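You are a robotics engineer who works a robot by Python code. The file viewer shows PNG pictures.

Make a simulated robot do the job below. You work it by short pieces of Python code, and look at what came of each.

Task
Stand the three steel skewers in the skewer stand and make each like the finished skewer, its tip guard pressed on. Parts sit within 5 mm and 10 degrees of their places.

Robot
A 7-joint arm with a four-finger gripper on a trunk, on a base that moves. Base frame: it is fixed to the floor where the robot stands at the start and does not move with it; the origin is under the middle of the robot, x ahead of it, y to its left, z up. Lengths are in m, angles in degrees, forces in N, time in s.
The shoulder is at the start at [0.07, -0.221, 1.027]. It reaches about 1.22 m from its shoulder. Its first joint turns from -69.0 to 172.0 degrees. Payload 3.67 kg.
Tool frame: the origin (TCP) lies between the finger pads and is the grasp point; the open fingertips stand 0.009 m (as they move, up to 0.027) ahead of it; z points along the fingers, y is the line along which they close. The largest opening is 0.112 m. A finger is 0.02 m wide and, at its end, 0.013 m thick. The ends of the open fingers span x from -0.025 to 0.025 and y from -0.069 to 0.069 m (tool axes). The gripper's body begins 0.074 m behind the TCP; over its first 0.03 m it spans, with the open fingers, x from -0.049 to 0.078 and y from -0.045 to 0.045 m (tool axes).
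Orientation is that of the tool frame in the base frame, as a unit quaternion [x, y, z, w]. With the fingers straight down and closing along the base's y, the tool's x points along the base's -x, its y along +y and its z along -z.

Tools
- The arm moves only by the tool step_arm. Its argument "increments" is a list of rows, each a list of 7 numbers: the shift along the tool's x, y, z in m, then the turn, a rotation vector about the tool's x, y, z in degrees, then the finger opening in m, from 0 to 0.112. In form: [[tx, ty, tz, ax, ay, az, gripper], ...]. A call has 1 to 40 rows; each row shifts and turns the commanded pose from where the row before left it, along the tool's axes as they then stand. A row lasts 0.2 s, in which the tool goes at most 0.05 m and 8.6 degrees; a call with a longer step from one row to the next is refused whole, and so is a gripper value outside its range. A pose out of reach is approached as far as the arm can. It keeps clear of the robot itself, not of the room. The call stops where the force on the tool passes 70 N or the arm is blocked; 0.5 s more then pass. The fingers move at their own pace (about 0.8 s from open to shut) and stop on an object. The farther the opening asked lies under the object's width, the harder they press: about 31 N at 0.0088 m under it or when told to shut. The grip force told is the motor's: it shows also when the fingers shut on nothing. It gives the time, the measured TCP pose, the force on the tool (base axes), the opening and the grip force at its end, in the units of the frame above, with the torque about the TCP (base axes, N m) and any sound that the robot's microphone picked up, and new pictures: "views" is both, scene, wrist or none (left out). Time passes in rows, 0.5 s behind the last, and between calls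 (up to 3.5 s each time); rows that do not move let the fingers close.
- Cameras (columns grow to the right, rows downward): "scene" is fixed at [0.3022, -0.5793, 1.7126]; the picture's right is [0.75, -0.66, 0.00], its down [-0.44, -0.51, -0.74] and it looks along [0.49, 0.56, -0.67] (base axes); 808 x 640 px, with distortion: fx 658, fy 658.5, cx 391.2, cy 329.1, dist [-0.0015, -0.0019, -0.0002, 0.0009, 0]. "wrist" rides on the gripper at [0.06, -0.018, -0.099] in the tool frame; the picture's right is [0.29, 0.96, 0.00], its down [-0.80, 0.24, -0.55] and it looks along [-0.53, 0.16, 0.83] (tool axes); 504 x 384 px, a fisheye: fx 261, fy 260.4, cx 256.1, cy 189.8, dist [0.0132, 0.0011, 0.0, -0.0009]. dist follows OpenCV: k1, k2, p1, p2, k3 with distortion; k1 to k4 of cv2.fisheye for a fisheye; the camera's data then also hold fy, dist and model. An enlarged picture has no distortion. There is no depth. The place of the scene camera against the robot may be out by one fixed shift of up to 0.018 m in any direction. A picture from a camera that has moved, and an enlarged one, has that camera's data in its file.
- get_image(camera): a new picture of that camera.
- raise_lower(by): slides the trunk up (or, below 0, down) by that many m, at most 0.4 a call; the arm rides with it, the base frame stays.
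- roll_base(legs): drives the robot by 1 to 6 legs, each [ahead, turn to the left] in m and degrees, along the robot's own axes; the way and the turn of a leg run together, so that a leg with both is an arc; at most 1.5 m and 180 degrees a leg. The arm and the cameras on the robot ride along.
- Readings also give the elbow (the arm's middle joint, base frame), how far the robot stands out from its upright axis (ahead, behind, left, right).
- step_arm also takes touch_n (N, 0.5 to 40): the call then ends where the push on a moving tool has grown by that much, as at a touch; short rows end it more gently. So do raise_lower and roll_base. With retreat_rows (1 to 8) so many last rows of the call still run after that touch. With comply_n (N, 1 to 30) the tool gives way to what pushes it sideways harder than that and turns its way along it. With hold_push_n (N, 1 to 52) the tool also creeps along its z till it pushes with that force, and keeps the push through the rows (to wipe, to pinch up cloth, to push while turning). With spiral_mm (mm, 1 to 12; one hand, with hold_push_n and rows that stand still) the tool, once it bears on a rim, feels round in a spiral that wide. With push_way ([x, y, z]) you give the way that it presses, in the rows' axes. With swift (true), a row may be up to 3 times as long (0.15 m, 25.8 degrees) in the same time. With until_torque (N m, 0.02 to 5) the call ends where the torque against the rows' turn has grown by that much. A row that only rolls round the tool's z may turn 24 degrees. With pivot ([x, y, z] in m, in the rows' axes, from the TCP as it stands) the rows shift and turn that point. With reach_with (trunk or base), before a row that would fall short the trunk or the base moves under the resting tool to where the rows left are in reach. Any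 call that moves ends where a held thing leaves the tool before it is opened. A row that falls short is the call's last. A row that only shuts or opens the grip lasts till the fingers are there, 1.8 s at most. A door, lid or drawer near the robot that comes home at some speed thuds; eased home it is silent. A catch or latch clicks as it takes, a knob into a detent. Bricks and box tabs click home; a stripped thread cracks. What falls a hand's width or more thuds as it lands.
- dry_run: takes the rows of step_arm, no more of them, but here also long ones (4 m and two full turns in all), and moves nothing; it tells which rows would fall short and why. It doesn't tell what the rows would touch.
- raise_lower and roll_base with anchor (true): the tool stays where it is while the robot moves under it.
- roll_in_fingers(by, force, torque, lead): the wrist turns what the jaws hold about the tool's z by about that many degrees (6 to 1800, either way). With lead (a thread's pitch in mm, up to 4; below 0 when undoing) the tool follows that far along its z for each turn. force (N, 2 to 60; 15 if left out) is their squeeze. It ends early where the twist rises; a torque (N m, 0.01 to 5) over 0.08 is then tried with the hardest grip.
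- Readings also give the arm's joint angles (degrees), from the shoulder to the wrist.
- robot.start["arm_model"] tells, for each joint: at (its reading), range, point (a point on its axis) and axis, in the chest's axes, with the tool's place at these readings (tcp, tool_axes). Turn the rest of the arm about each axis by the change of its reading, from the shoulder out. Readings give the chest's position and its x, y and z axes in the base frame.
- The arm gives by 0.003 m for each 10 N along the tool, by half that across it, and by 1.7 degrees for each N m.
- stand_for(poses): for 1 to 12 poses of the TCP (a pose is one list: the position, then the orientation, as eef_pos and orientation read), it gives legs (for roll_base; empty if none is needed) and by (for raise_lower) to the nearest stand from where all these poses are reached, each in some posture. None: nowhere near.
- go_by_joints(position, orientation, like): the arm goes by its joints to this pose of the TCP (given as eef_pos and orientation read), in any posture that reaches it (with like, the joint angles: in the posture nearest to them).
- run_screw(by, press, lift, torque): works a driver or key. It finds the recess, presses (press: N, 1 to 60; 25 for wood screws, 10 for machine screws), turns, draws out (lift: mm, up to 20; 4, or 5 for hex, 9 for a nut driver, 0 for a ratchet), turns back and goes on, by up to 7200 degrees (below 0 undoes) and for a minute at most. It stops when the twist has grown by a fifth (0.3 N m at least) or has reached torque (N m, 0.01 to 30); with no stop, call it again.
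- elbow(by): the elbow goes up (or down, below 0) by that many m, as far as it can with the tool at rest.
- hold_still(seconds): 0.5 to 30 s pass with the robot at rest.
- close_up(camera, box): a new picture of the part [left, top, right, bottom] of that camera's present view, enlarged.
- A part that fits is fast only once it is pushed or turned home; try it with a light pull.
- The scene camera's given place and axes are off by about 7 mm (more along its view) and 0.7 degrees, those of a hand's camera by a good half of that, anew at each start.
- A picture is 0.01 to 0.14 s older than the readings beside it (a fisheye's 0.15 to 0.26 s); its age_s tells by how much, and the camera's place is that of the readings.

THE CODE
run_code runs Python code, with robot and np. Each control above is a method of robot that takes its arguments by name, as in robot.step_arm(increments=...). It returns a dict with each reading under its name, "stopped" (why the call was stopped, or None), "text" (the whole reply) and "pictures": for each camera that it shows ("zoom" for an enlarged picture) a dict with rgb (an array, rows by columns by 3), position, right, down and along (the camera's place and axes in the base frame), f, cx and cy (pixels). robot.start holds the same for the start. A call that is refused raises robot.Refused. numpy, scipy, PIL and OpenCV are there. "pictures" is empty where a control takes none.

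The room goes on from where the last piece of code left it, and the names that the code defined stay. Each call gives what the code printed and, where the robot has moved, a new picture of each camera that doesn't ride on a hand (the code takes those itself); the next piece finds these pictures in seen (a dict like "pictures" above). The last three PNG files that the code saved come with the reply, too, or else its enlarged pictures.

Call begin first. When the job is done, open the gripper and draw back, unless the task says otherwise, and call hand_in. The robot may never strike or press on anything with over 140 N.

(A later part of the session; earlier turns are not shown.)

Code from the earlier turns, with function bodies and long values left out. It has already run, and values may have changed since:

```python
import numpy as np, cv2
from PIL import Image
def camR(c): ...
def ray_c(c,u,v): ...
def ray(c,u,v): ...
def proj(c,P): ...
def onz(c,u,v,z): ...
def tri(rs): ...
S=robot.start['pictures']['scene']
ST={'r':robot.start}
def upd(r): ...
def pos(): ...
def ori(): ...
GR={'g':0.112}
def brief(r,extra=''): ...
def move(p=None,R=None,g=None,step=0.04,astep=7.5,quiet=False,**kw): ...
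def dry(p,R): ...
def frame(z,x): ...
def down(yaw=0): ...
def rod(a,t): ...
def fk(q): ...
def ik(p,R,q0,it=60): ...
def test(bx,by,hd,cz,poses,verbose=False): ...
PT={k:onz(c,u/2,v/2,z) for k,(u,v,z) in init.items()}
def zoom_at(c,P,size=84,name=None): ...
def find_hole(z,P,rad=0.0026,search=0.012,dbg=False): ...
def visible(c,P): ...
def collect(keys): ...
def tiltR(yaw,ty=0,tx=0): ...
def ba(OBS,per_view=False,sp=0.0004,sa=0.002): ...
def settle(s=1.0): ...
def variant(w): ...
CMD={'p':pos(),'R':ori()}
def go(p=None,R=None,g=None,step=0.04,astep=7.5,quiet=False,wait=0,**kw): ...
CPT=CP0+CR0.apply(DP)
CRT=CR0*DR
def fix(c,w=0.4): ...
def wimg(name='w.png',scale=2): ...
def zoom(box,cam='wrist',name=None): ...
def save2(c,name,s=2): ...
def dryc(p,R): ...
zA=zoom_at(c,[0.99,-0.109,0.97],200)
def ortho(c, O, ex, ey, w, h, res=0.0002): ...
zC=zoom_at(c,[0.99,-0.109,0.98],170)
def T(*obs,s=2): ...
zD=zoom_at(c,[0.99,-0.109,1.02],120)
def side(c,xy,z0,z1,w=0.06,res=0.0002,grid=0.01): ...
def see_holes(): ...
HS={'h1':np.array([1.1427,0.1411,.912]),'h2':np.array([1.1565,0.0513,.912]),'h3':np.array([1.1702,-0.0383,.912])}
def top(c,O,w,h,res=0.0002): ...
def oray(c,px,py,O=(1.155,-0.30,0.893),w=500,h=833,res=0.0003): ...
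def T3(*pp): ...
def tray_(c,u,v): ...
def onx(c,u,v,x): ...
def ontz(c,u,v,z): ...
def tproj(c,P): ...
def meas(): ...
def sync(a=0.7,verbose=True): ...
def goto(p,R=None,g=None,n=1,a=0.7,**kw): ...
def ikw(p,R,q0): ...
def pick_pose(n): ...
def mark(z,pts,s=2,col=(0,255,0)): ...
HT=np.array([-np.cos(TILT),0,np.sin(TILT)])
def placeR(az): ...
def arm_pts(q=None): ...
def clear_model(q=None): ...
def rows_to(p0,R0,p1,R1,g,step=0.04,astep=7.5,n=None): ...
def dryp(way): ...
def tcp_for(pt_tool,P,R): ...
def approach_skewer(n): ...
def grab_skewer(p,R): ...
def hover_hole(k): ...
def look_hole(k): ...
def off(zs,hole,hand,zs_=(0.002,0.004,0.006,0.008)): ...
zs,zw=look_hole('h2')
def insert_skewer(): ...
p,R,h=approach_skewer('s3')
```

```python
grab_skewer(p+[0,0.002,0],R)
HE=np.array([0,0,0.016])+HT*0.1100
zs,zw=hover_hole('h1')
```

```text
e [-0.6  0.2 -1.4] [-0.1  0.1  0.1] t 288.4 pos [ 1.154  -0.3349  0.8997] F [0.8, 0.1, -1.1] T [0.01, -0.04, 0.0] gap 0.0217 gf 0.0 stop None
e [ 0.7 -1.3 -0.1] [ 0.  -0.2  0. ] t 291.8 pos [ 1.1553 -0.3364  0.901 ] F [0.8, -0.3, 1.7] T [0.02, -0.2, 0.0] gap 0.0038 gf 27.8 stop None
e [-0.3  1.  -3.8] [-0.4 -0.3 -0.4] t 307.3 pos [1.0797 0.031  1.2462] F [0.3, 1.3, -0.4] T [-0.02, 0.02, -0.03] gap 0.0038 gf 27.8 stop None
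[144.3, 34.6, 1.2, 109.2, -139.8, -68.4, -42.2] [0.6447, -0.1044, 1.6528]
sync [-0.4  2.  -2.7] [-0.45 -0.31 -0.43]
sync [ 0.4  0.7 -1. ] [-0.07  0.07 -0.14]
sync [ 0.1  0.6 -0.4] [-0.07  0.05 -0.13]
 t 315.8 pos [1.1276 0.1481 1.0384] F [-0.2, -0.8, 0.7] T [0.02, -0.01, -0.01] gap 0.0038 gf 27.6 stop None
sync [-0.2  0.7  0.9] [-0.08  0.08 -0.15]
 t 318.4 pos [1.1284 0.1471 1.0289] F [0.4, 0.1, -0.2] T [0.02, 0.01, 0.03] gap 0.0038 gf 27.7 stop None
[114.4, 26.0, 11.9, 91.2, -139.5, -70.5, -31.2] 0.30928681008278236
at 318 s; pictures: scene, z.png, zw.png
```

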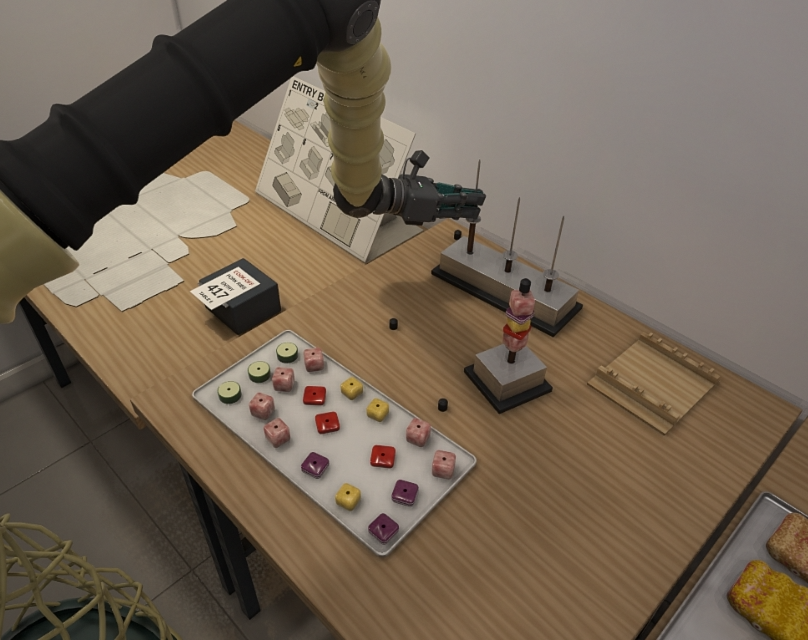

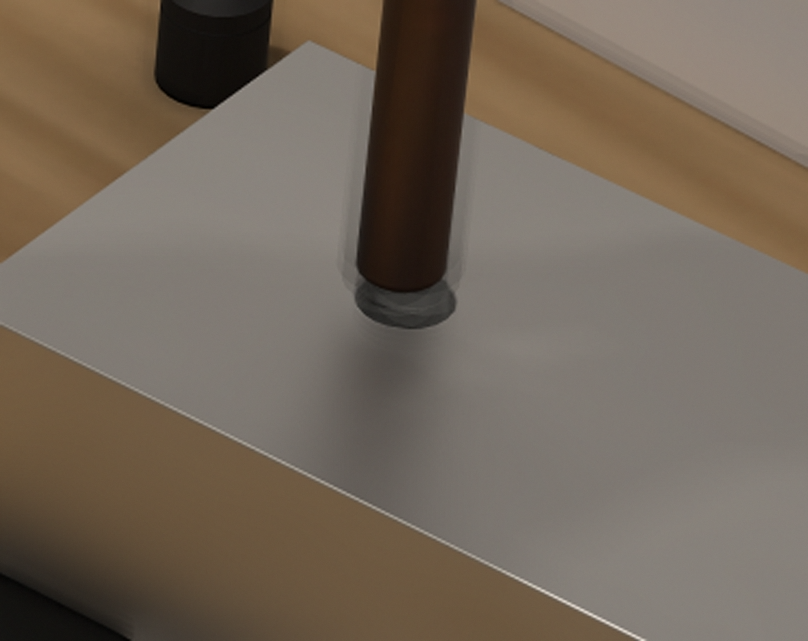

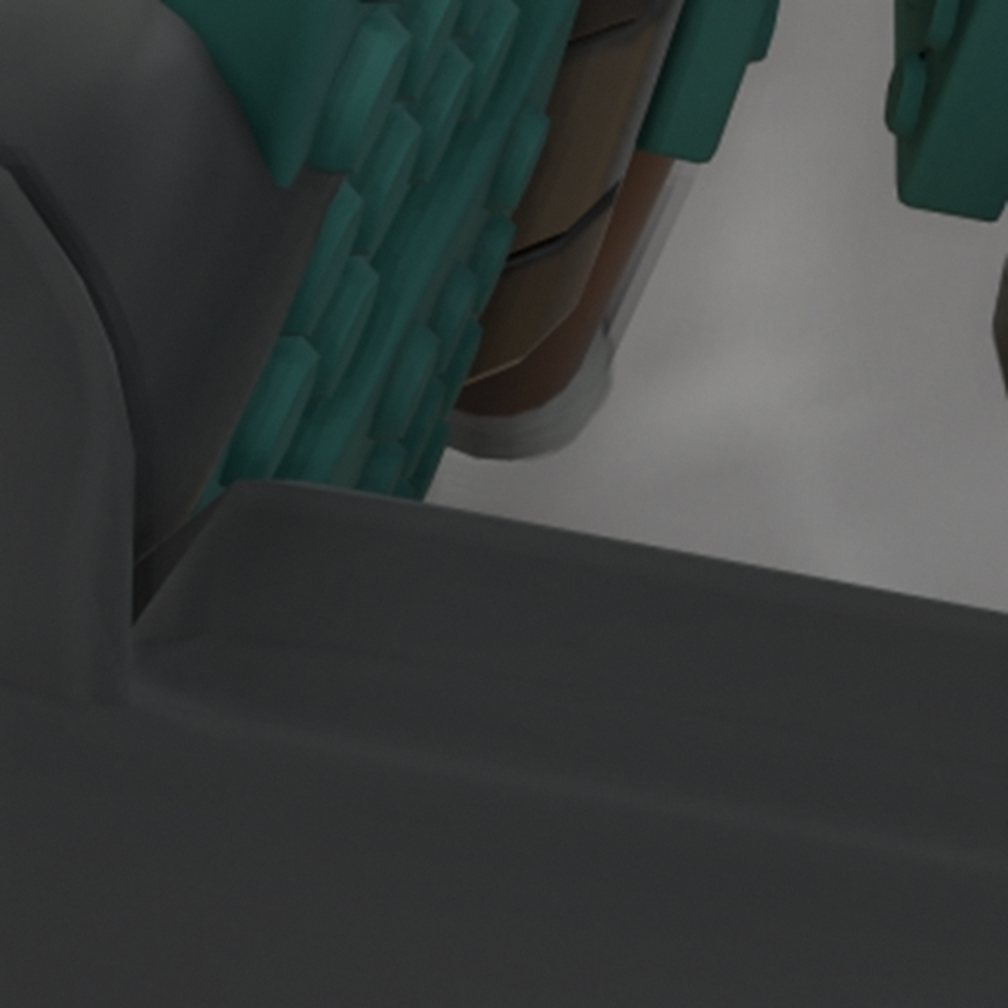

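```python
off(zs,(406,299),(402,266),(0.003,0.004,0.005,0.006))
r=go(CMD['p']+[-0.0002,-0.0015,-0.0025],step=0.003,wait=5,touch_n=3)
zs,zw=look_hole('h1')
```

```text
0.003 [1.8653 2.8639]
0.004 [0.7929 1.9476]
0.005 [-0.2795  1.0314]
0.006 [-1.3518  0.1151]
e [ 0.2 -0.3  0.2] [ 0.3 -0.3  0.4] t 319.8 pos [1.1287 0.1458 1.0278] F [1.0, 0.7, -0.7] T [0.01, -0.01, 0.01] gap 0.0038 gf 28.3 stop None
at 320 s; pictures: scene, z.png, zw.png
```

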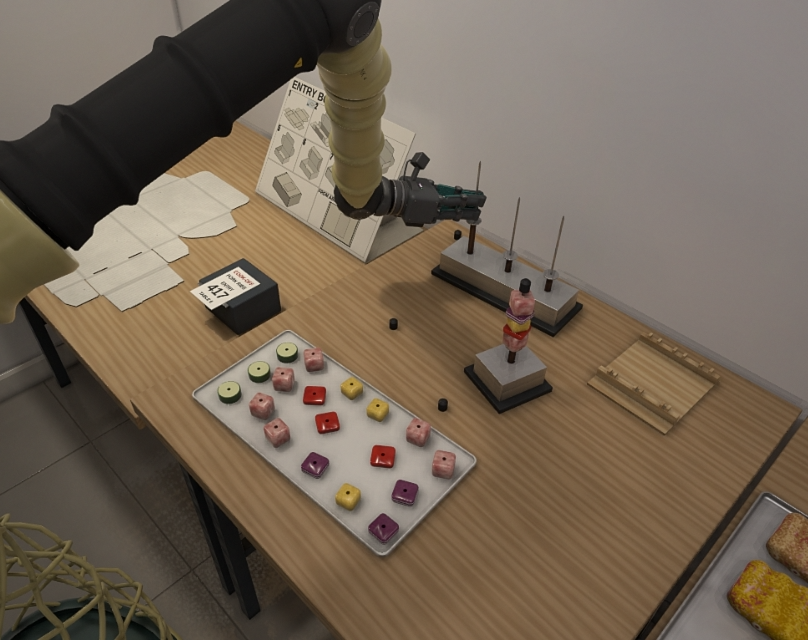

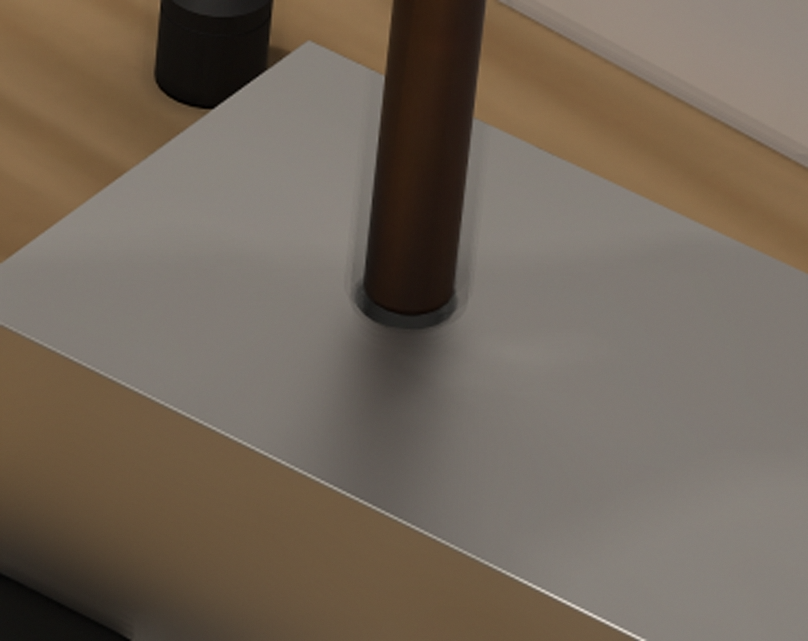

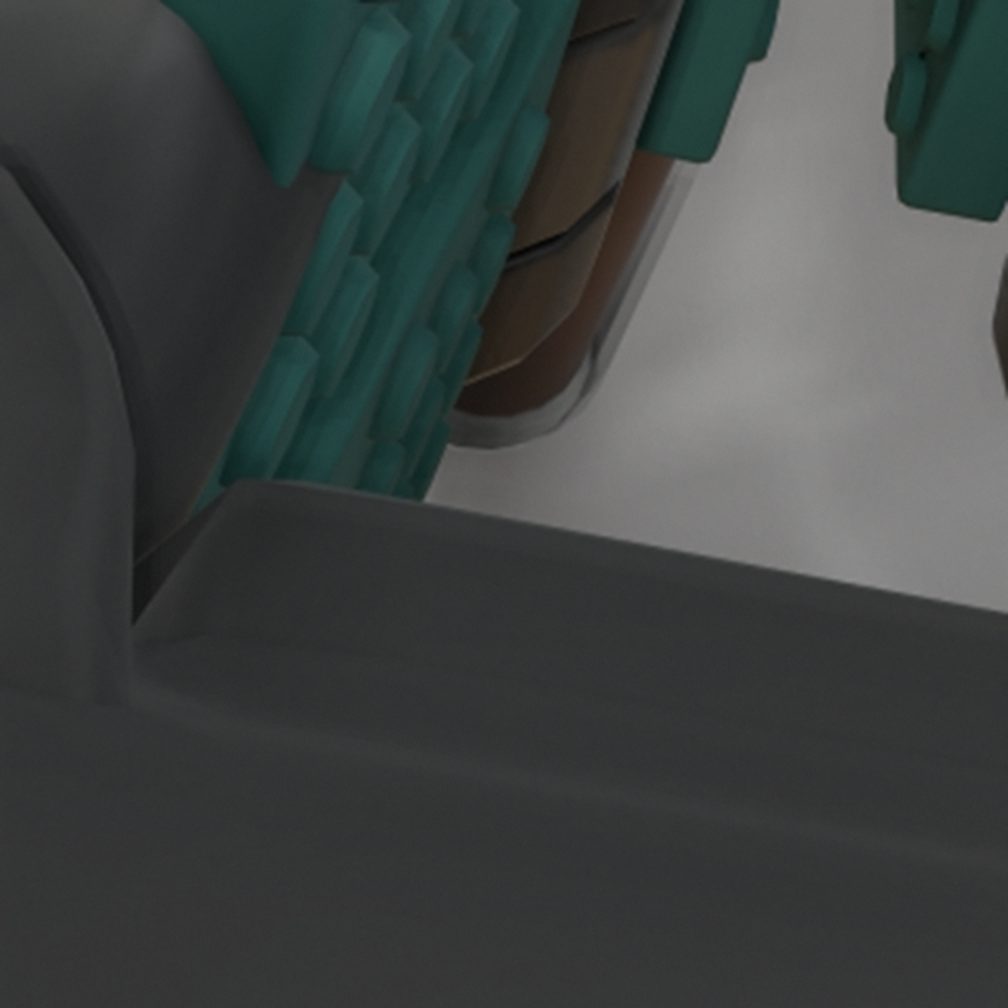

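```python
go(CMD['p']+[-0.0003,0.0002,0],quiet=True)
insert_skewer()
go([1.02,0.05,1.25],down(0),g=0.06,astep=6,quiet=True)
TIP={k:HS[k]+[0,0,0.1655] for k in HS}
r=goto([1.13,0.05,1.15],down(0));print(r['joint angles'],r['elbow'])
c=wimg();zz=[zoom_at(c,TIP[k],60) for k in TIP]
Image.fromarray(np.hstack([mark(z,proj(z,TIP[k]),1) for z,k in zip(zz,TIP)])).save('z.png')
```

```text
e [-1.1  0.6 -2. ] [ 0.3 -0.3  0.4] t 322.5 pos [1.1271 0.1469 1.0176] F [0.6, 1.1, -0.2] T [-0.01, -0.01, -0.01] gap 0.0038 gf 27.7 stop None
e [0.  0.6 5.1] [ 0.5 -0.6  0.5] t 327.1 pos [1.1282 0.1469 0.9867] F [1.3, -0.2, 1.6] T [-0.01, -0.03, 0.01] gap 0.0038 gf 28.0 stop stopped in row 20: the force on the tool changed by as much as was asked; the commanded pose now lies on the row's line, as far along as the tool got
depth 0.040941104721640476
e [-0.3  0.5  1.9] [-0.3 -0.2 -0. ] t 328.6 pos [1.1279 0.1474 0.9866] F [-0.4, -0.3, 4.1] T [-0.08, -0.09, 0.02] gap 0.0038 gf 27.7 stop None
e [2.4 0.5 0.4] [-0.3  0.4 -0.2] t 335.6 pos [1.0577 0.1713 1.2423] F [-0.5, -0.1, -0.2] T [-0.01, 0.0, 0.01] gap 0.0299 gf 0.1 stop None
sync [ 0.8 -2.  -0.5] [-0.45  0.21  0.11]
 t 345.2 pos [1.1287 0.0485 1.1507] F [0.8, -0.1, 0.1] T [0.01, 0.0, -0.01] gap 0.0603 gf 0.0 stop None
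[122.8, 50.3, 34.9, 66.9, -59.1, -73.8, 32.4] [0.715, -0.1683, 1.4872]
at 345 s; pictures: scene, w.png, z.png
```

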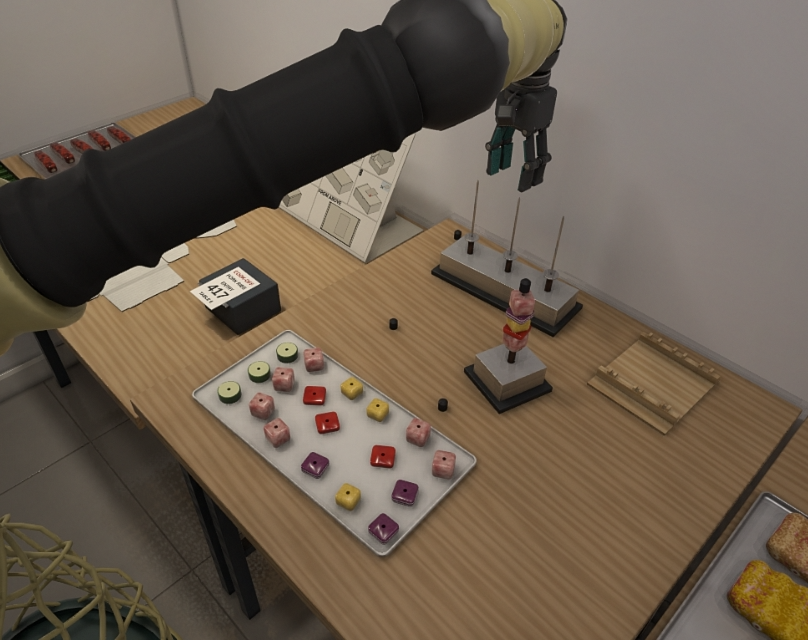

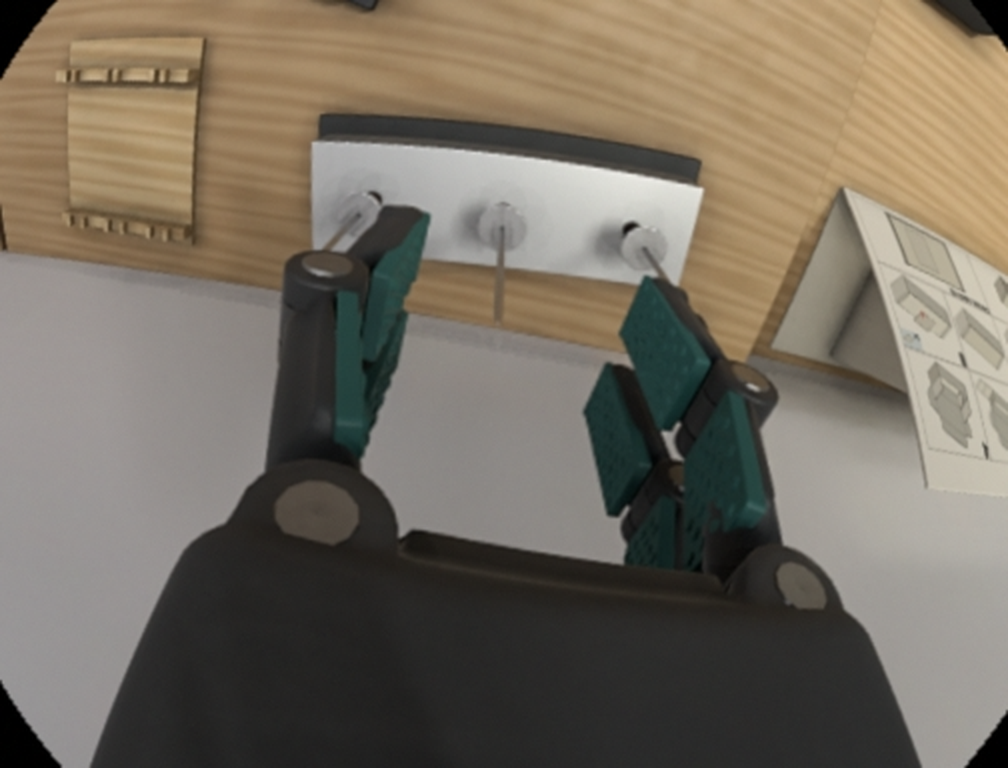

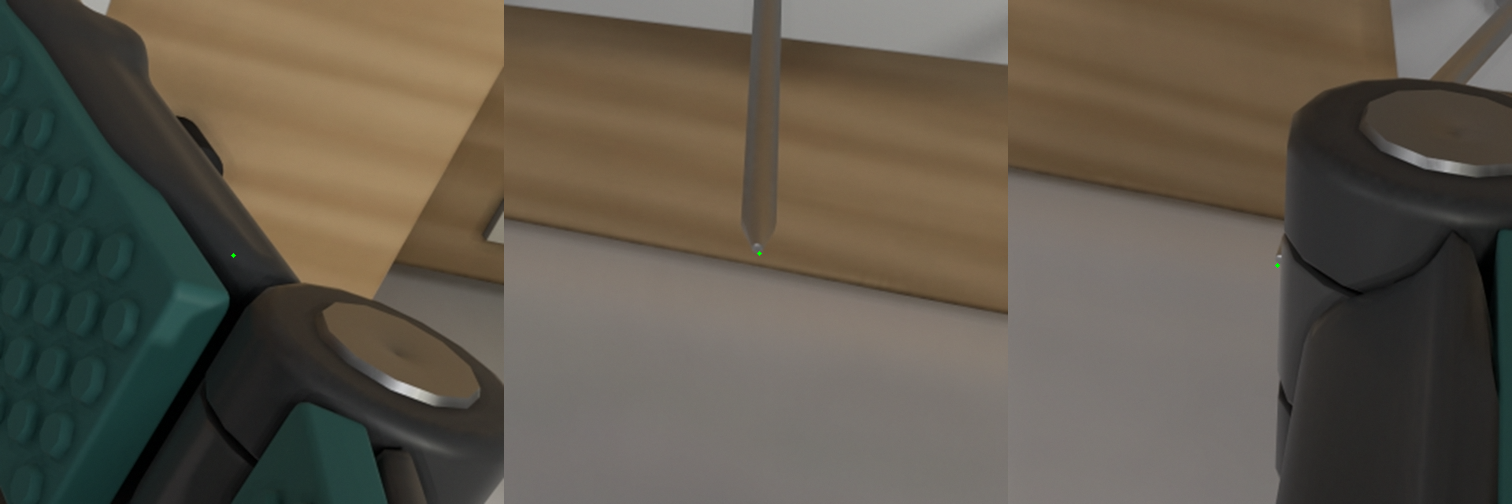

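```python
def ang(c,a,b,z):
    A=onz(c,a[0]/2,a[1]/2,z);B=onz(c,b[0]/2,b[1]/2,z);return round((np.degrees(np.arctan2(*(B-A)[1::-1]))+45)%90-45,1)
print('pepper',ang(zD,(400,23),(620,64),0.980),ang(zC,(320,490),(385,436),0.981),ang(zC,(440,432),(535,496),0.981))
print('onion',ang(zD,(345,344),(570,408),1.017),ang(zC,(410,599),(500,664),1.017),ang(zC,(285,630),(360,597),1.017))
print('pine',ang(zD,(335,205),(415,145),0.993),ang(zD,(490,145),(620,228),0.993),ang(zC,(345,504),(450,501),0.993))
print('top meat',ang(zD,(260,482),(365,452),1.027),ang(zD,(440,462),(555,540),1.027),ang(zC,(300,660),(420,670),1.027))
print('low meat',ang(zA,(470,363),(585,394),0.951),ang(zC,(385,358),(450,329),0.951))
go([1.0,0.0,1.2],down(0),quiet=True)
r=go([0.80,-0.08,1.12],down(0),g=0.112,quiet=True)
r=goto([0.76,-0.10,1.03],down(0));print(r['joint angles'],r['elbow'])
c=wimg()
```

```text
pepper 12.9 12.5 11.0
onion 3.1 2.6 3.3
pine -22.5 -22.8 -24.4
top meat -32.6 -34.3 -32.9
low meat 0.0 -2.1
sync [-1.8  2.4 -0.5] [ 0.08 -0.13 -0.55]
 t 353.7 pos [ 0.7603 -0.0995  1.0311] F [0.3, -0.4, -0.3] T [-0.03, 0.02, -0.03] gap 0.1119 gf 0.0 stop None
[140.9, 109.1, 40.1, 126.0, -102.4, -98.0, 52.7] [0.4419, -0.4564, 1.1931]
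at 354 s; pictures: scene, w.png
```

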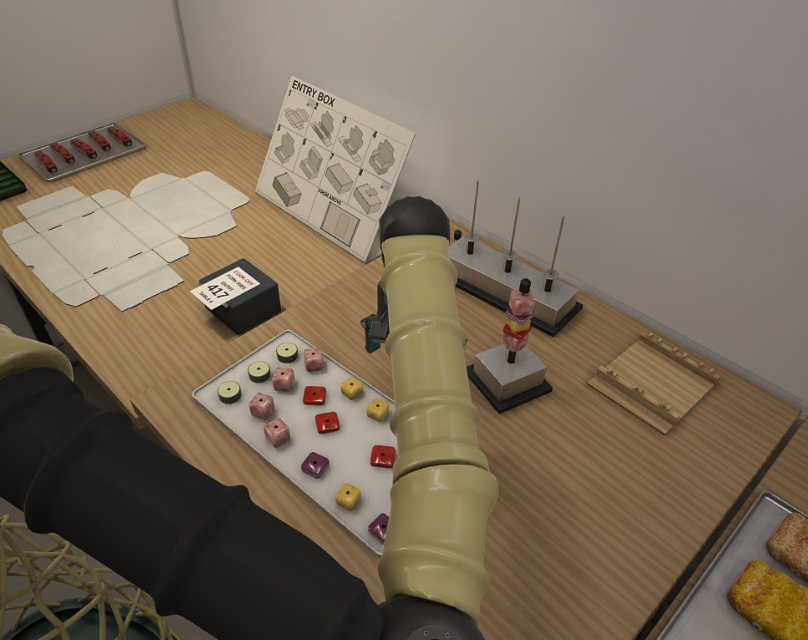

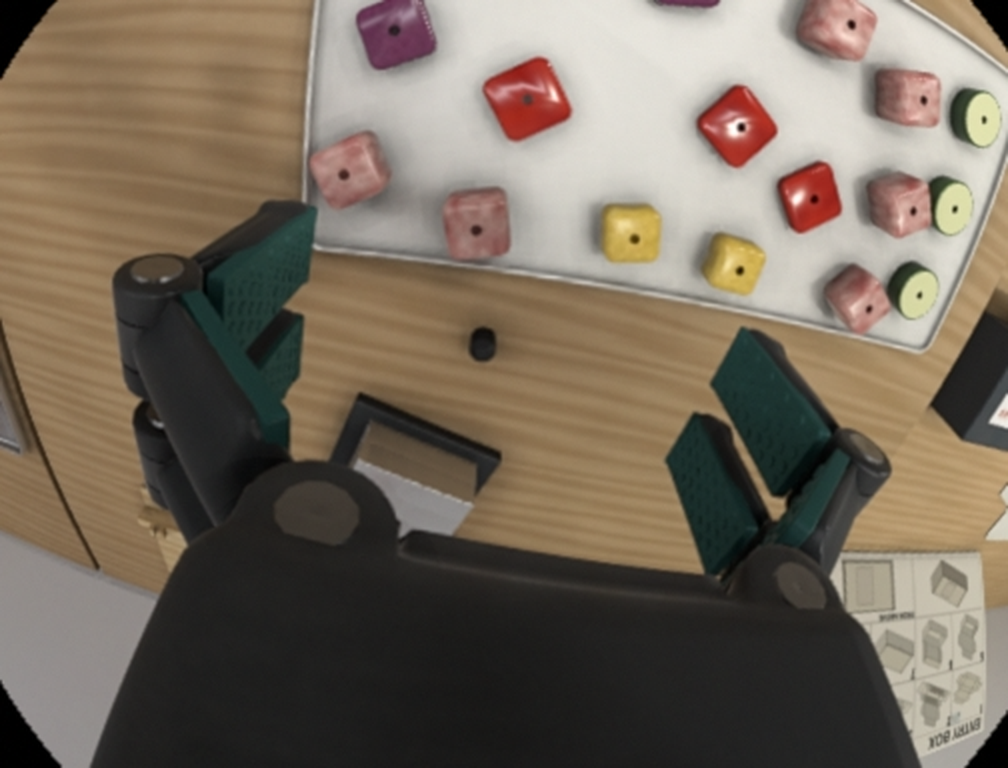

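```python
MYAW={'meat1':-3,'pepper':12,'pine':-23,'onion':3,'meat2':-33}
def lift_elbow(zt=1.56,th=1.47):
    z=ST['r']['elbow'][2]
    if z<th:
        r=upd(robot.elbow(by=min(zt-z,0.4)));settle(0.7);print('elbow',z,'->',r['elbow'],r['joint angles'],r['stopped'])
lift_elbow()
ZT={'m':0.895,'y':0.887,'r':0.8752,'o':0.878}
for k,(u,v) in dict(m4=(344,175),m5=(476,230),r3=(527,100),o1=(394,31),m6=(851,25)).items(): PT[k]=onz(c,u/2,v/2,ZT[k[0]])
for k,(u,v) in dict(o2=(315,462),y3=(348,494),o3=(383,525)).items(): PT[k]=onz(S,u,v,ZT[k[0]])-[0.006,0.003,0]
for k in PT: print(k,PT[k])
PV={}
def survey(keys):
    c=wimg(None)
    for k in keys:
        if not visible(c,PT[k]): print(k,'not visible');continue
        z=zoom_at(c,PT[k],76);h=find_hole(z,PT[k])
        if h and h['res']<0.08: PV.setdefault(k,[]).append((z,h));print(k,onz(z,*h['uv'],ZT[k[0]]),round(h['res'],3))
        else: print(k,'no hole',h)
for p,keys in [([0.78,-0.12,1.0],['m4','m5','r3','y2']),([0.70,-0.14,1.0],['m4','m5','r3','o1','o3','y3']),([0.66,-0.12,1.0],['o1','o2','o3','y3','r3']),([0.67,-0.0,1.0],['o2','y3','m6','m1','r2','r1']),([0.76,0.06,1.0],['m2','m3','y1','y2','r1','r2']),([0.68,0.09,1.0],['m1','m2','m6','m3'])]:
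    t=dryc(p,down(0))
    if 'every row is in reach' not in t: print('skip',p,t);continue
    go(p,down(0),wait=5);lift_elbow();print(ST['r']['joint angles'],ST['r']['elbow']);survey(keys)
```

```text
elbow 1.1931 -> [0.4959, -0.4333, 1.4744] [18.6, 106.6, 137.8, 125.4, -89.7, -62.7, 56.6] None
z1 [0.5915 0.1563 0.8829]
z2 [0.6545 0.1652 0.8828]
z3 [0.7176 0.1739 0.8829]
m1 [0.6142 0.0903 0.8969]
m2 [0.6736 0.1179 0.8963]
m3 [0.7399 0.1234 0.8966]
y1 [0.752  0.0309 0.8885]
y2 [ 0.7557 -0.0331  0.8885]
r1 [0.6977 0.0625 0.8764]
r2 [0.6799 0.0021 0.8765]
r3 [ 0.7057 -0.1071  0.8752]
o1 [ 0.688  -0.1782  0.878 ]
m4 [ 0.7609 -0.1827  0.895 ]
m5 [ 0.7724 -0.1132  0.895 ]
m6 [0.603  0.0288 0.895 ]
o2 [ 0.6094 -0.046   0.878 ]
y3 [ 0.6086 -0.1294  0.887 ]
o3 [ 0.6176 -0.1972  0.878 ]
e [-1.6  1.6  2.2] [-0.2  0.2  0. ] t 363.7 pos [ 0.7784 -0.1184  1.0022] F [0.0, 0.4, 0.3] T [0.01, -0.01, -0.01] gap 0.1119 gf 0.1 stop None
elbow 1.4295 -> [0.5267, -0.3998, 1.5195] [0.6, 111.5, 146.7, 121.4, -86.4, -52.0, 53.5] None
[0.7, 111.4, 146.6, 121.4, -86.4, -52.0, 53.4] [0.5267, -0.3998, 1.5195]
m4 [ 0.7597 -0.1839  0.895 ] 0.01
m5 [ 0.7715 -0.1142  0.895 ] 0.009
r3 [ 0.7041 -0.108   0.8752] 0.026
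y2 [ 0.7542 -0.0351  0.887 ] 0.01
e [ 0.  -0.2  1.3] [-0.2  0.1  0. ] t 368.6 pos [ 0.7    -0.1402  1.0013] F [0.0, -0.2, -0.3] T [-0.02, -0.05, 0.01] gap 0.1119 gf 0.0 stop None
[19.8, 114.3, 126.8, 130.9, -91.8, -52.0, 56.2] [0.4616, -0.4274, 1.5225]
m4 [ 0.7603 -0.183   0.895 ] 0.011
m5 [ 0.772  -0.1133  0.895 ] 0.009
r3 [ 0.7046 -0.1071  0.8752] 0.012
o1 [ 0.687  -0.1786  0.878 ] 0.038
o3 not visible
y3 [ 0.6175 -0.1328  0.887 ] 0.01
e [0.5 0.2 1.3] [-0.2  0.1  0. ] t 370.7 pos [ 0.6605 -0.1198  1.0013] F [-1.0, -0.1, -0.3] T [0.01, -0.02, 0.03] gap 0.1119 gf 0.1 stop None
[20.5, 115.0, 125.3, 136.5, -96.0, -51.6, 62.4] [0.4533, -0.4322, 1.5261]
o1 [ 0.6878 -0.1788  0.878 ] 0.011
o2 [ 0.6159 -0.0547  0.878 ] 0.011
o3 [ 0.6266 -0.203   0.878 ] 0.021
y3 [ 0.6185 -0.1331  0.887 ] 0.007
r3 [ 0.7054 -0.1074  0.8752] 0.01
e [-0.3  0.   2.7] [-0.2  0.1  0. ] t 373.2 pos [ 0.6697 -0.      1.0027] F [0.7, 1.3, 0.0] T [-0.02, -0.01, 0.0] gap 0.1119 gf 0.0 stop None
elbow 1.3544 -> [0.5286, -0.4262, 1.3896] [13.1, 98.4, 146.8, 138.2, -99.5, -71.0, 76.3] None
[13.2, 98.4, 146.7, 138.1, -99.5, -70.9, 76.3] [0.5286, -0.4262, 1.3896]
o2 no hole {'uv': (211.39773559570312, 291.9701843261719), 'ax': (np.float64(0.0057579252815972756), np.float64(0.006133648393078208)), 'res': 0.1342248224411801, 'score': 44.45355987548828}
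y3 [ 0.6179 -0.1333  0.887 ] 0.009
m6 [0.602  0.0282 0.895 ] 0.011
m1 [0.6131 0.0899 0.895 ] 0.009
r2 [0.6788 0.0012 0.8752] 0.015
r1 [0.6967 0.0616 0.8752] 0.012
e [0.  0.9 1.4] [-0.2  0.1  0. ] t 377.9 pos [0.76   0.0609 1.0014] F [-0.3, 0.2, 0.3] T [0.01, 0.01, -0.02] gap 0.1119 gf 0.0 stop None
elbow 1.262 -> [0.6302, -0.2882, 1.5257] [146.1, 60.0, 5.5, 126.3, -86.4, -50.6, 75.6] None
[146.0, 60.0, 5.6, 126.3, -86.4, -50.7, 75.5] [0.6324, -0.2879, 1.5302]
m2 [0.6727 0.118  0.895 ] 0.009
m3 [0.7392 0.1234 0.895 ] 0.009
y1 [0.751  0.0305 0.887 ] 0.009
y2 [ 0.7545 -0.034   0.887 ] 0.008
r1 no hole {'uv': (247.9842987060547, 276.5650634765625), 'ax': (np.float64(0.005875979016744495), np.float64(0.008578457895816792)), 'res': 0.20641582780366627, 'score': 75.18270874023438}
r2 not visible
e [0.1 1.8 1.9] [-0.2  0.2  0. ] t 386.9 pos [0.6801 0.0918 1.0019] F [0.7, 0.6, 0.1] T [-0.01, 0.02, 0.01] gap 0.1119 gf 0.0 stop None
[144.8, 56.7, 6.8, 135.9, -92.9, -48.6, 89.4] [0.6416, -0.2614, 1.5434]
m1 [0.6131 0.0915 0.895 ] 0.01
m2 [0.6728 0.1186 0.895 ] 0.009
m6 not visible
m3 [0.7392 0.124  0.895 ] 0.01
at 387 s; pictures: scene, 576_zoom.png, 577_zoom.png, 578_zoom.png
```

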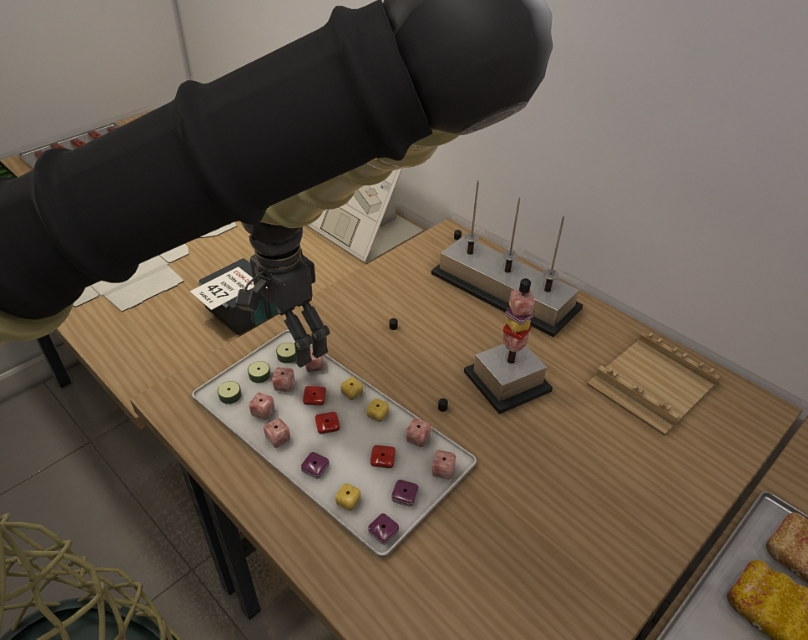

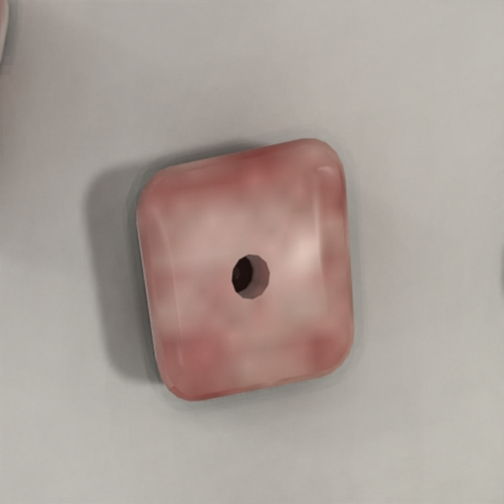

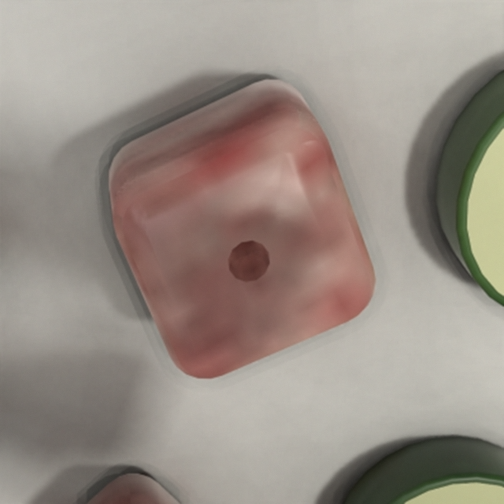

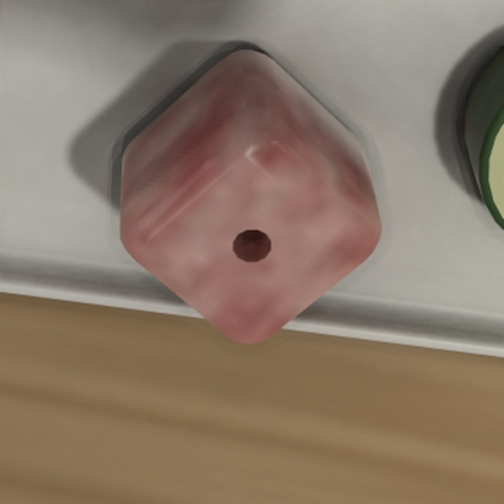

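```python
from scipy import ndimage as ndi
def rsq(w,rc=0.005,n=8):
    pts=[]
    for i in range(4):
        a=np.radians(90*i+np.linspace(0,90,n)); cx=(w/2-rc)*np.array([np.sign(np.cos(np.radians(90*i+45))),np.sign(np.sin(np.radians(90*i+45)))])
        pts.append(cx+rc*np.c_[np.cos(a),np.sin(a)])
    return np.vstack(pts)
TRAY=0.8645
def fit_piece(k,z,h):
    zt=ZT[k[0]];P=onz(z,*h['uv'],zt)
    im=z['rgb'].astype(float);ch=im/(im.sum(2,keepdims=True)+1e-6)
    m=(ch[...,0]-ch[...,1]>0.035) if k[0]!='y' else (ch[...,1]-ch[...,2]>0.19)
    if k[0]=='m': m&=(ch[...,1]-ch[...,2]<0.05)
    m=ndi.binary_fill_holes(ndi.binary_closing(m,iterations=4));m=ndi.binary_opening(m,iterations=3)
    lb,n=ndi.label(m);m=lb==lb[int(h['uv'][1]),int(h['uv'][0])]
    def sil(yaw,w):
        q=rsq(w)@np.array([[np.cos(yaw),np.sin(yaw)],[-np.sin(yaw),np.cos(yaw)]])+P[:2]
        pts=np.r_[np.c_[q,np.full(len(q),zt-0.002)],np.c_[q,np.full(len(q),TRAY+0.002)]]
        hull=cv2.convexHull((proj(z,pts)*8).astype(np.int32));o=np.zeros(m.shape,np.uint8);cv2.fillPoly(o,[hull],1,shift=3);return o>0,hull/8
    W={'m':0.030,'y':0.028,'r':0.034,'o':0.033}[k[0]]
    cost=lambda y,w:(sil(np.radians(y),w)[0]^m).sum()/m.sum()
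    y=min(range(-45,45,3),key=lambda y:cost(y,W));w=min(np.arange(W-.004,W+.004,.0005),key=lambda w:cost(y,w));y=min(np.arange(y-3,y+3.1,.5),key=lambda y:cost(y,w))
    o=z['rgb'].copy();cv2.polylines(o,[sil(np.radians(y),w)[1].astype(np.int32)],True,(0,255,0),2);cv2.putText(o,k,(5,40),0,1.3,(0,0,255),3)
    return P,y,w,cost(y,w),o
PC={};ims=[]
for k in sorted(PV):
    fs=[fit_piece(k,z,h) for z,h in PV[k]];best=min(fs,key=lambda f:f[3])
    print(k,[(f[1],round(f[2],4),round(f[3],2)) for f in fs])
    PC[k]=dict(P=np.mean([f[0] for f in fs],0),yaw=best[1],w=best[2]);ims.append(cv2.resize(best[4],(280,280),interpolation=cv2.INTER_AREA))
Image.fromarray(np.vstack([np.hstack(ims[i*5:i*5+5]) for i in range(3)])).save('s.png')
for k in PC: print(k,PC[k])
```

```text
m1 [(np.float64(26.5), np.float64(0.0305), np.float64(0.03)), (np.float64(26.5), np.float64(0.0315), np.float64(0.02))]
m2 [(np.float64(42.0), np.float64(0.031), np.float64(0.02)), (np.float64(42.0), np.float64(0.0305), np.float64(0.04))]
m3 [(np.float64(-27.0), np.float64(0.031), np.float64(0.05)), (np.float64(-28.5), np.float64(0.0305), np.float64(0.04))]
m4 [(np.float64(37.5), np.float64(0.0315), np.float64(0.07)), (np.float64(36.0), np.float64(0.0305), np.float64(0.1))]
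m5 [(np.float64(24.0), np.float64(0.031), np.float64(0.05)), (np.float64(22.5), np.float64(0.0315), np.float64(0.07))]
m6 [(np.float64(0.5), np.float64(0.031), np.float64(0.03))]
o1 [(np.float64(31.0), np.float64(0.0335), np.float64(0.03)), (np.float64(31.5), np.float64(0.033), np.float64(0.04))]
o2 [(np.float64(20.0), np.float64(0.033), np.float64(0.04))]
o3 [(np.float64(8.0), np.float64(0.0335), np.float64(0.03))]
r1 [(np.float64(-43.0), np.float64(0.036), np.float64(0.02))]
r2 [(np.float64(-27.0), np.float64(0.036), np.float64(0.03))]
r3 [(np.float64(-45.0), np.float64(0.036), np.float64(0.03)), (np.float64(42.0), np.float64(0.036), np.float64(0.02)), (np.float64(43.0), np.float64(0.0355), np.float64(0.02))]
y1 [(np.float64(5.5), np.float64(0.028), np.float64(0.08))]
y2 [(np.float64(19.5), np.float64(0.0275), np.float64(0.24)), (np.float64(18.0), np.float64(0.027), np.float64(0.3))]
y3 [(np.float64(20.5), np.float64(0.0285), np.float64(0.05)), (np.float64(20.5), np.float64(0.028), np.float64(0.02)), (np.float64(22.0), np.float64(0.0275), np.float64(0.28))]
m1 {'P': array([0.6131, 0.0907, 0.895 ]), 'yaw': np.float64(26.5), 'w': np.float64(0.0315)}
m2 {'P': array([0.6727, 0.1183, 0.895 ]), 'yaw': np.float64(42.0), 'w': np.float64(0.031000000000000003)}
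m3 {'P': array([0.7392, 0.1237, 0.895 ]), 'yaw': np.float64(-28.5), 'w': np.float64(0.030500000000000003)}
m4 {'P': array([ 0.76  , -0.1835,  0.895 ]), 'yaw': np.float64(37.5), 'w': np.float64(0.0315)}
m5 {'P': array([ 0.7717, -0.1137,  0.895 ]), 'yaw': np.float64(24.0), 'w': np.float64(0.031000000000000003)}
m6 {'P': array([0.602 , 0.0282, 0.895 ]), 'yaw': np.float64(0.5), 'w': np.float64(0.031000000000000003)}
o1 {'P': array([ 0.6874, -0.1787,  0.878 ]), 'yaw': np.float64(31.0), 'w': np.float64(0.0335)}
o2 {'P': array([ 0.6159, -0.0547,  0.878 ]), 'yaw': np.float64(20.0), 'w': np.float64(0.033)}
o3 {'P': array([ 0.6266, -0.203 ,  0.878 ]), 'yaw': np.float64(8.0), 'w': np.float64(0.0335)}
r1 {'P': array([0.6967, 0.0616, 0.8752]), 'yaw': np.float64(-43.0), 'w': np.float64(0.036000000000000004)}
r2 {'P': array([0.6788, 0.0012, 0.8752]), 'yaw': np.float64(-27.0), 'w': np.float64(0.036000000000000004)}
r3 {'P': array([ 0.7047, -0.1075,  0.8752]), 'yaw': np.float64(42.0), 'w': np.float64(0.036000000000000004)}
y1 {'P': array([0.751 , 0.0305, 0.887 ]), 'yaw': np.float64(5.5), 'w': np.float64(0.028000000000000004)}
y2 {'P': array([ 0.7543, -0.0346,  0.887 ]), 'yaw': np.float64(19.5), 'w': np.float64(0.027500000000000004)}
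y3 {'P': array([ 0.618 , -0.1331,  0.887 ]), 'yaw': np.float64(20.5), 'w': np.float64(0.028000000000000004)}
at 387 s; pictures: s.png
```

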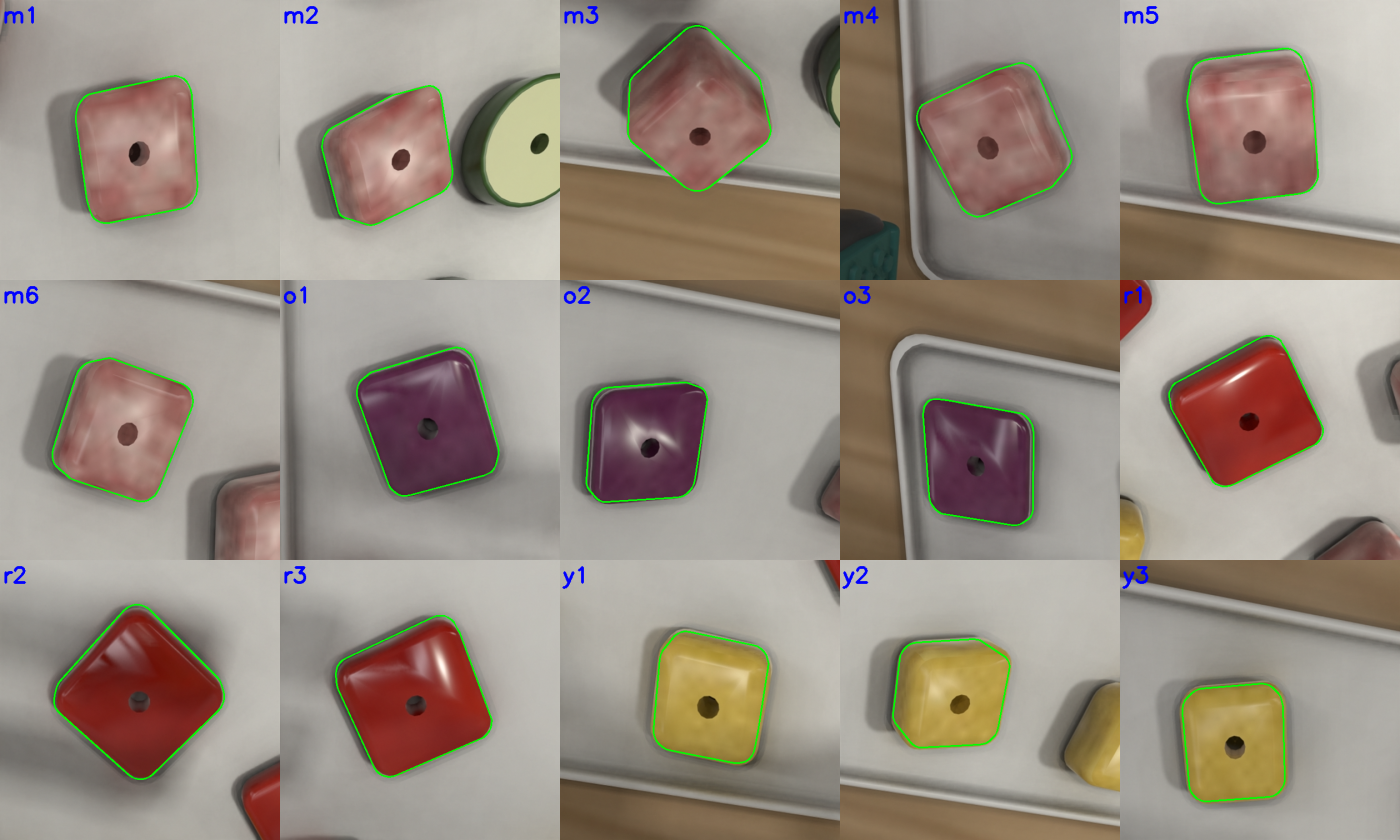

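```python
WID={'m':0.030,'y':0.028,'r':0.036,'o':0.033}
TH={'m':0.030,'y':0.0215,'r':0.011,'o':0.0135}
DONE=set()
def R2(y): y=np.radians(y);return np.array([[np.cos(y),-np.sin(y)],[np.sin(y),np.cos(y)]])
def finger_rects(k,yaw,extra=0.010,t=0.015):
    g=WID[k[0]]+extra
    return [(np.array([[-.025,s*g/2],[.025,s*g/2],[.025,s*(g/2+t)],[-.025,s*(g/2+t)]])@R2(yaw).T+PC[k]['P'][:2]) for s in (-1,1)]
def clearance(k,yaw):
    best=(1,None)
    obs={j:rsq(WID[j[0]])@R2(PC[j]['yaw']).T+PC[j]['P'][:2] for j in PC if j!=k and j not in DONE}
    th=np.linspace(0,6.28,40)
    for j in ('z1','z2','z3'): obs[j]=PT[j][:2]+0.018*np.c_[np.cos(th),np.sin(th)]
    for rc in finger_rects(k,yaw):
        for j,o in obs.items():
            o=np.concatenate([np.linspace(o[i],o[(i+1)%len(o)],4) for i in range(len(o))])
            d=min(-cv2.pointPolygonTest((rc*1000).astype(np.float32),(float(a*1000),float(b*1000)),True) for a,b in o)
            best=min(best,(d/1000,j))
    return round(best[0]*1000,1),best[1]
for k in PC:
    y=PC[k]['yaw'];y2=y-90 if y>0 else y+90
    print(k,y,clearance(k,y),y2,clearance(k,y2))
FT=0.0265
def hover_piece(k,yaw,depth,save=True):
    P=PC[k]['P'];R=down(yaw);zg=P[2]-depth+FT
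    go([P[0],P[1],zg+0.10],R,g=WID[k[0]]+0.010,quiet=True);lift_elbow(th=1.4)
    r=go([P[0],P[1],zg+0.035],R,step=0.02,wait=5,quiet=True);c=sync(0.7)
    z=zoom_at(c,P,84);h=find_hole(z,P)
    # the hole as seen from the believed tool pose
    d=CMD['R'].apply(CRT.apply(ray_c(z,*h['uv'])));o=CMD['p']+CMD['R'].apply(CPT);Q=o+d*(P[2]-o[2])/d[2]
    print(k,'seen',Q,'vs survey',((Q-P)*1e3).round(1),'res',round(h['res'],3),ST['r']['joint angles'],ST['r']['elbow'])
    if save:
        im=mark(z,[h['uv']]);save2(dict(rgb=im),'z.png',1)
    return np.array([Q[0],Q[1],zg]),R
pg,Rg=hover_piece('m5',24,0.013)
```

```text
m1 26.5 (5.2, 'm6') -63.5 (9.7, 'm6')
m2 42.0 (-5.9, 'z2') -48.0 (4.2, 'z2')
m3 -28.5 (-0.0, 'z3') 61.5 (-4.0, 'z3')
m4 37.5 (10.8, 'm5') -52.5 (9.0, 'o1')
m5 24.0 (8.7, 'm4') -66.0 (2.4, 'r3')
m6 0.5 (9.1, 'm1') -89.5 (20.4, 'r2')
o1 31.0 (11.3, 'r3') -59.0 (7.8, 'r3')
o2 20.0 (23.8, 'y3') -70.0 (19.3, 'r2')
o3 8.0 (18.3, 'y3') -82.0 (7.1, 'o1')
r1 -43.0 (2.3, 'r2') 47.0 (3.6, 'm2')
r2 -27.0 (2.9, 'r1') 63.0 (18.8, 'y1')
r3 42.0 (8.3, 'm5') -48.0 (6.5, 'o1')
y1 5.5 (2.8, 'r1') -84.5 (2.0, 'r1')
y2 19.5 (12.5, 'y1') -70.5 (21.5, 'y1')
y3 20.5 (15.8, 'o3') -69.5 (24.8, 'o3')
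sync [0.1 0.5 1.9] [ 0.13  0.38 -0.2 ]
m5 seen [ 0.7717 -0.1139  0.895 ] vs survey [-0.1 -0.2  0. ] res 0.009 [151.3, 48.8, -26.6, 121.1, -71.3, -23.4, 25.4] [0.6186, -0.2407, 1.6065]
at 392 s; pictures: scene, z.png
```

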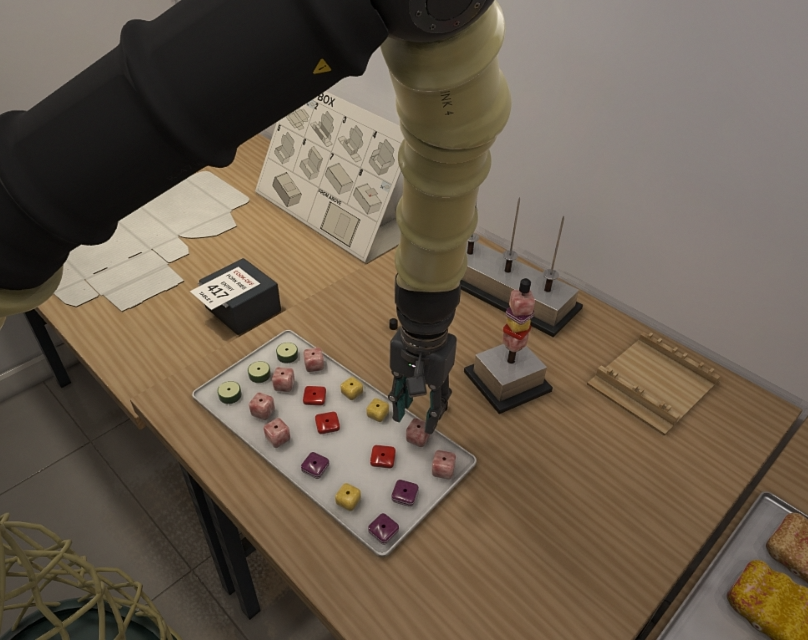

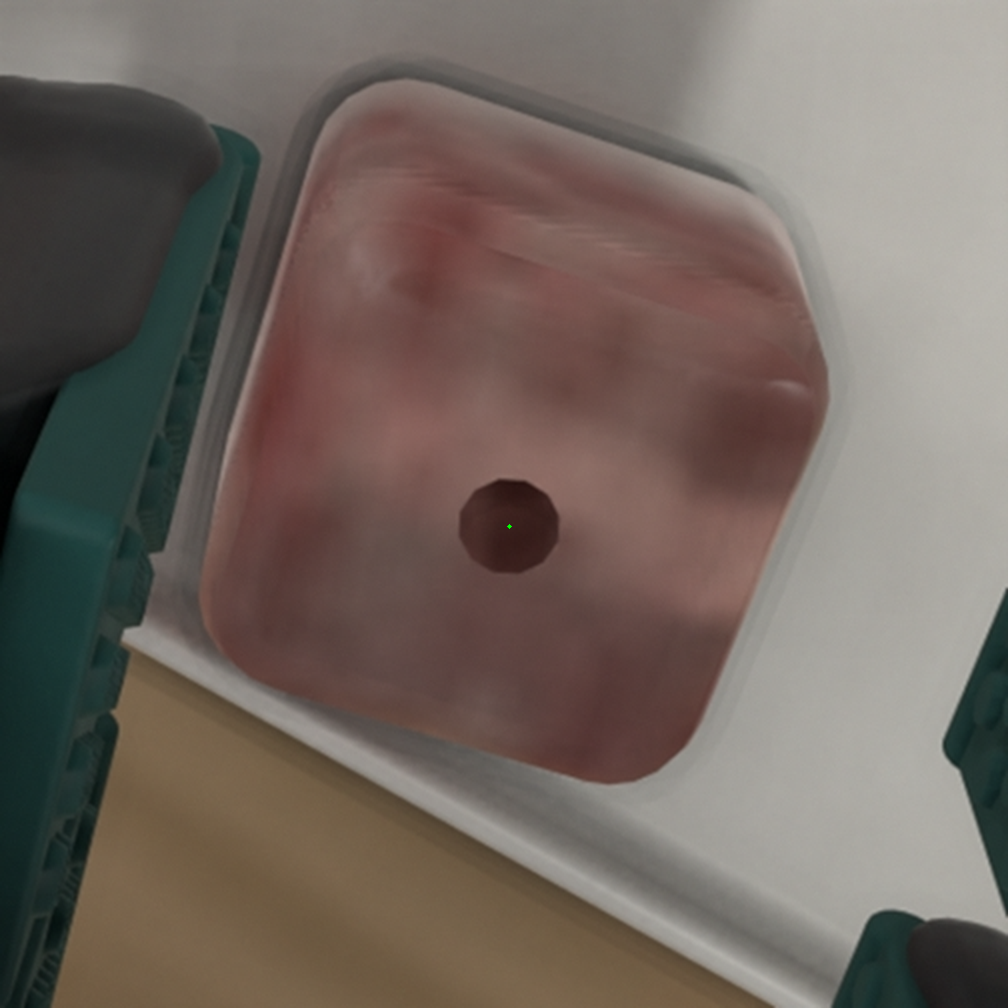

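```python
def tcam(z):
    c2=dict(z);M=CRT.as_matrix();c2.update(position=CPT,right=M[:,0],down=M[:,1],along=M[:,2]);return c2
def hole_in_hand(ztop):
    c=tcam(wimg(None));P=np.array([0,0,ztop]);z=tcam(zoom_at(c,P,100));h=find_hole(z,P,search=0.008)
    return onz(z,*h['uv'],ztop),z,h
HELD={}
def grab_piece(k,pg,Rg,depth,squeeze=0.005):
    r=go(pg,Rg,step=0.006,touch_n=4,wait=2,quiet=True); assert not r['stopped']
    H0,z0,h0=hole_in_hand(FT-depth)
    r=go(g=WID[k[0]]-squeeze,wait=5)
    r=go(pg+[0,0,0.02],step=0.005,quiet=True); assert not r['stopped']
    r=go(pg+[0,0,0.10],wait=3)
    H,z,h=hole_in_hand(FT-depth);print('hole in hand',(H0*1e3).round(2),'->',(H*1e3).round(2),np.round(h['ax'],4),round(h['res'],3))
    assert abs(r['finger_gap']-WID[k[0]])<0.004 and r['grip_force']>4
    HELD.update(k=k,H=H,depth=depth,g=GR['g']);DONE.add(k)
    save2(dict(rgb=mark(z,[h['uv']])),'z.png',1)
grab_piece('m5',pg,Rg,0.013)
```

```text
e [-1.1  1.3  0.3] [-0.   0.1  0.4] t 395.7 pos [ 0.7706 -0.1126  0.9088] F [0.5, 0.2, 1.4] T [0.0, -0.03, 0.0] gap 0.0313 gf 18.6 stop None
e [-0.8  0.6  0. ] [-0.2  0.2  0.4] t 398.9 pos [ 0.7709 -0.1133  1.0085] F [0.7, 0.0, -0.4] T [-0.02, 0.04, -0.01] gap 0.0313 gf 18.4 stop None
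hole in hand [ 0.2  -0.14 13.5 ] -> [-0.16  0.47 13.5 ] [0.005  0.0058] 0.009
at 399 s; pictures: scene, z.png
```

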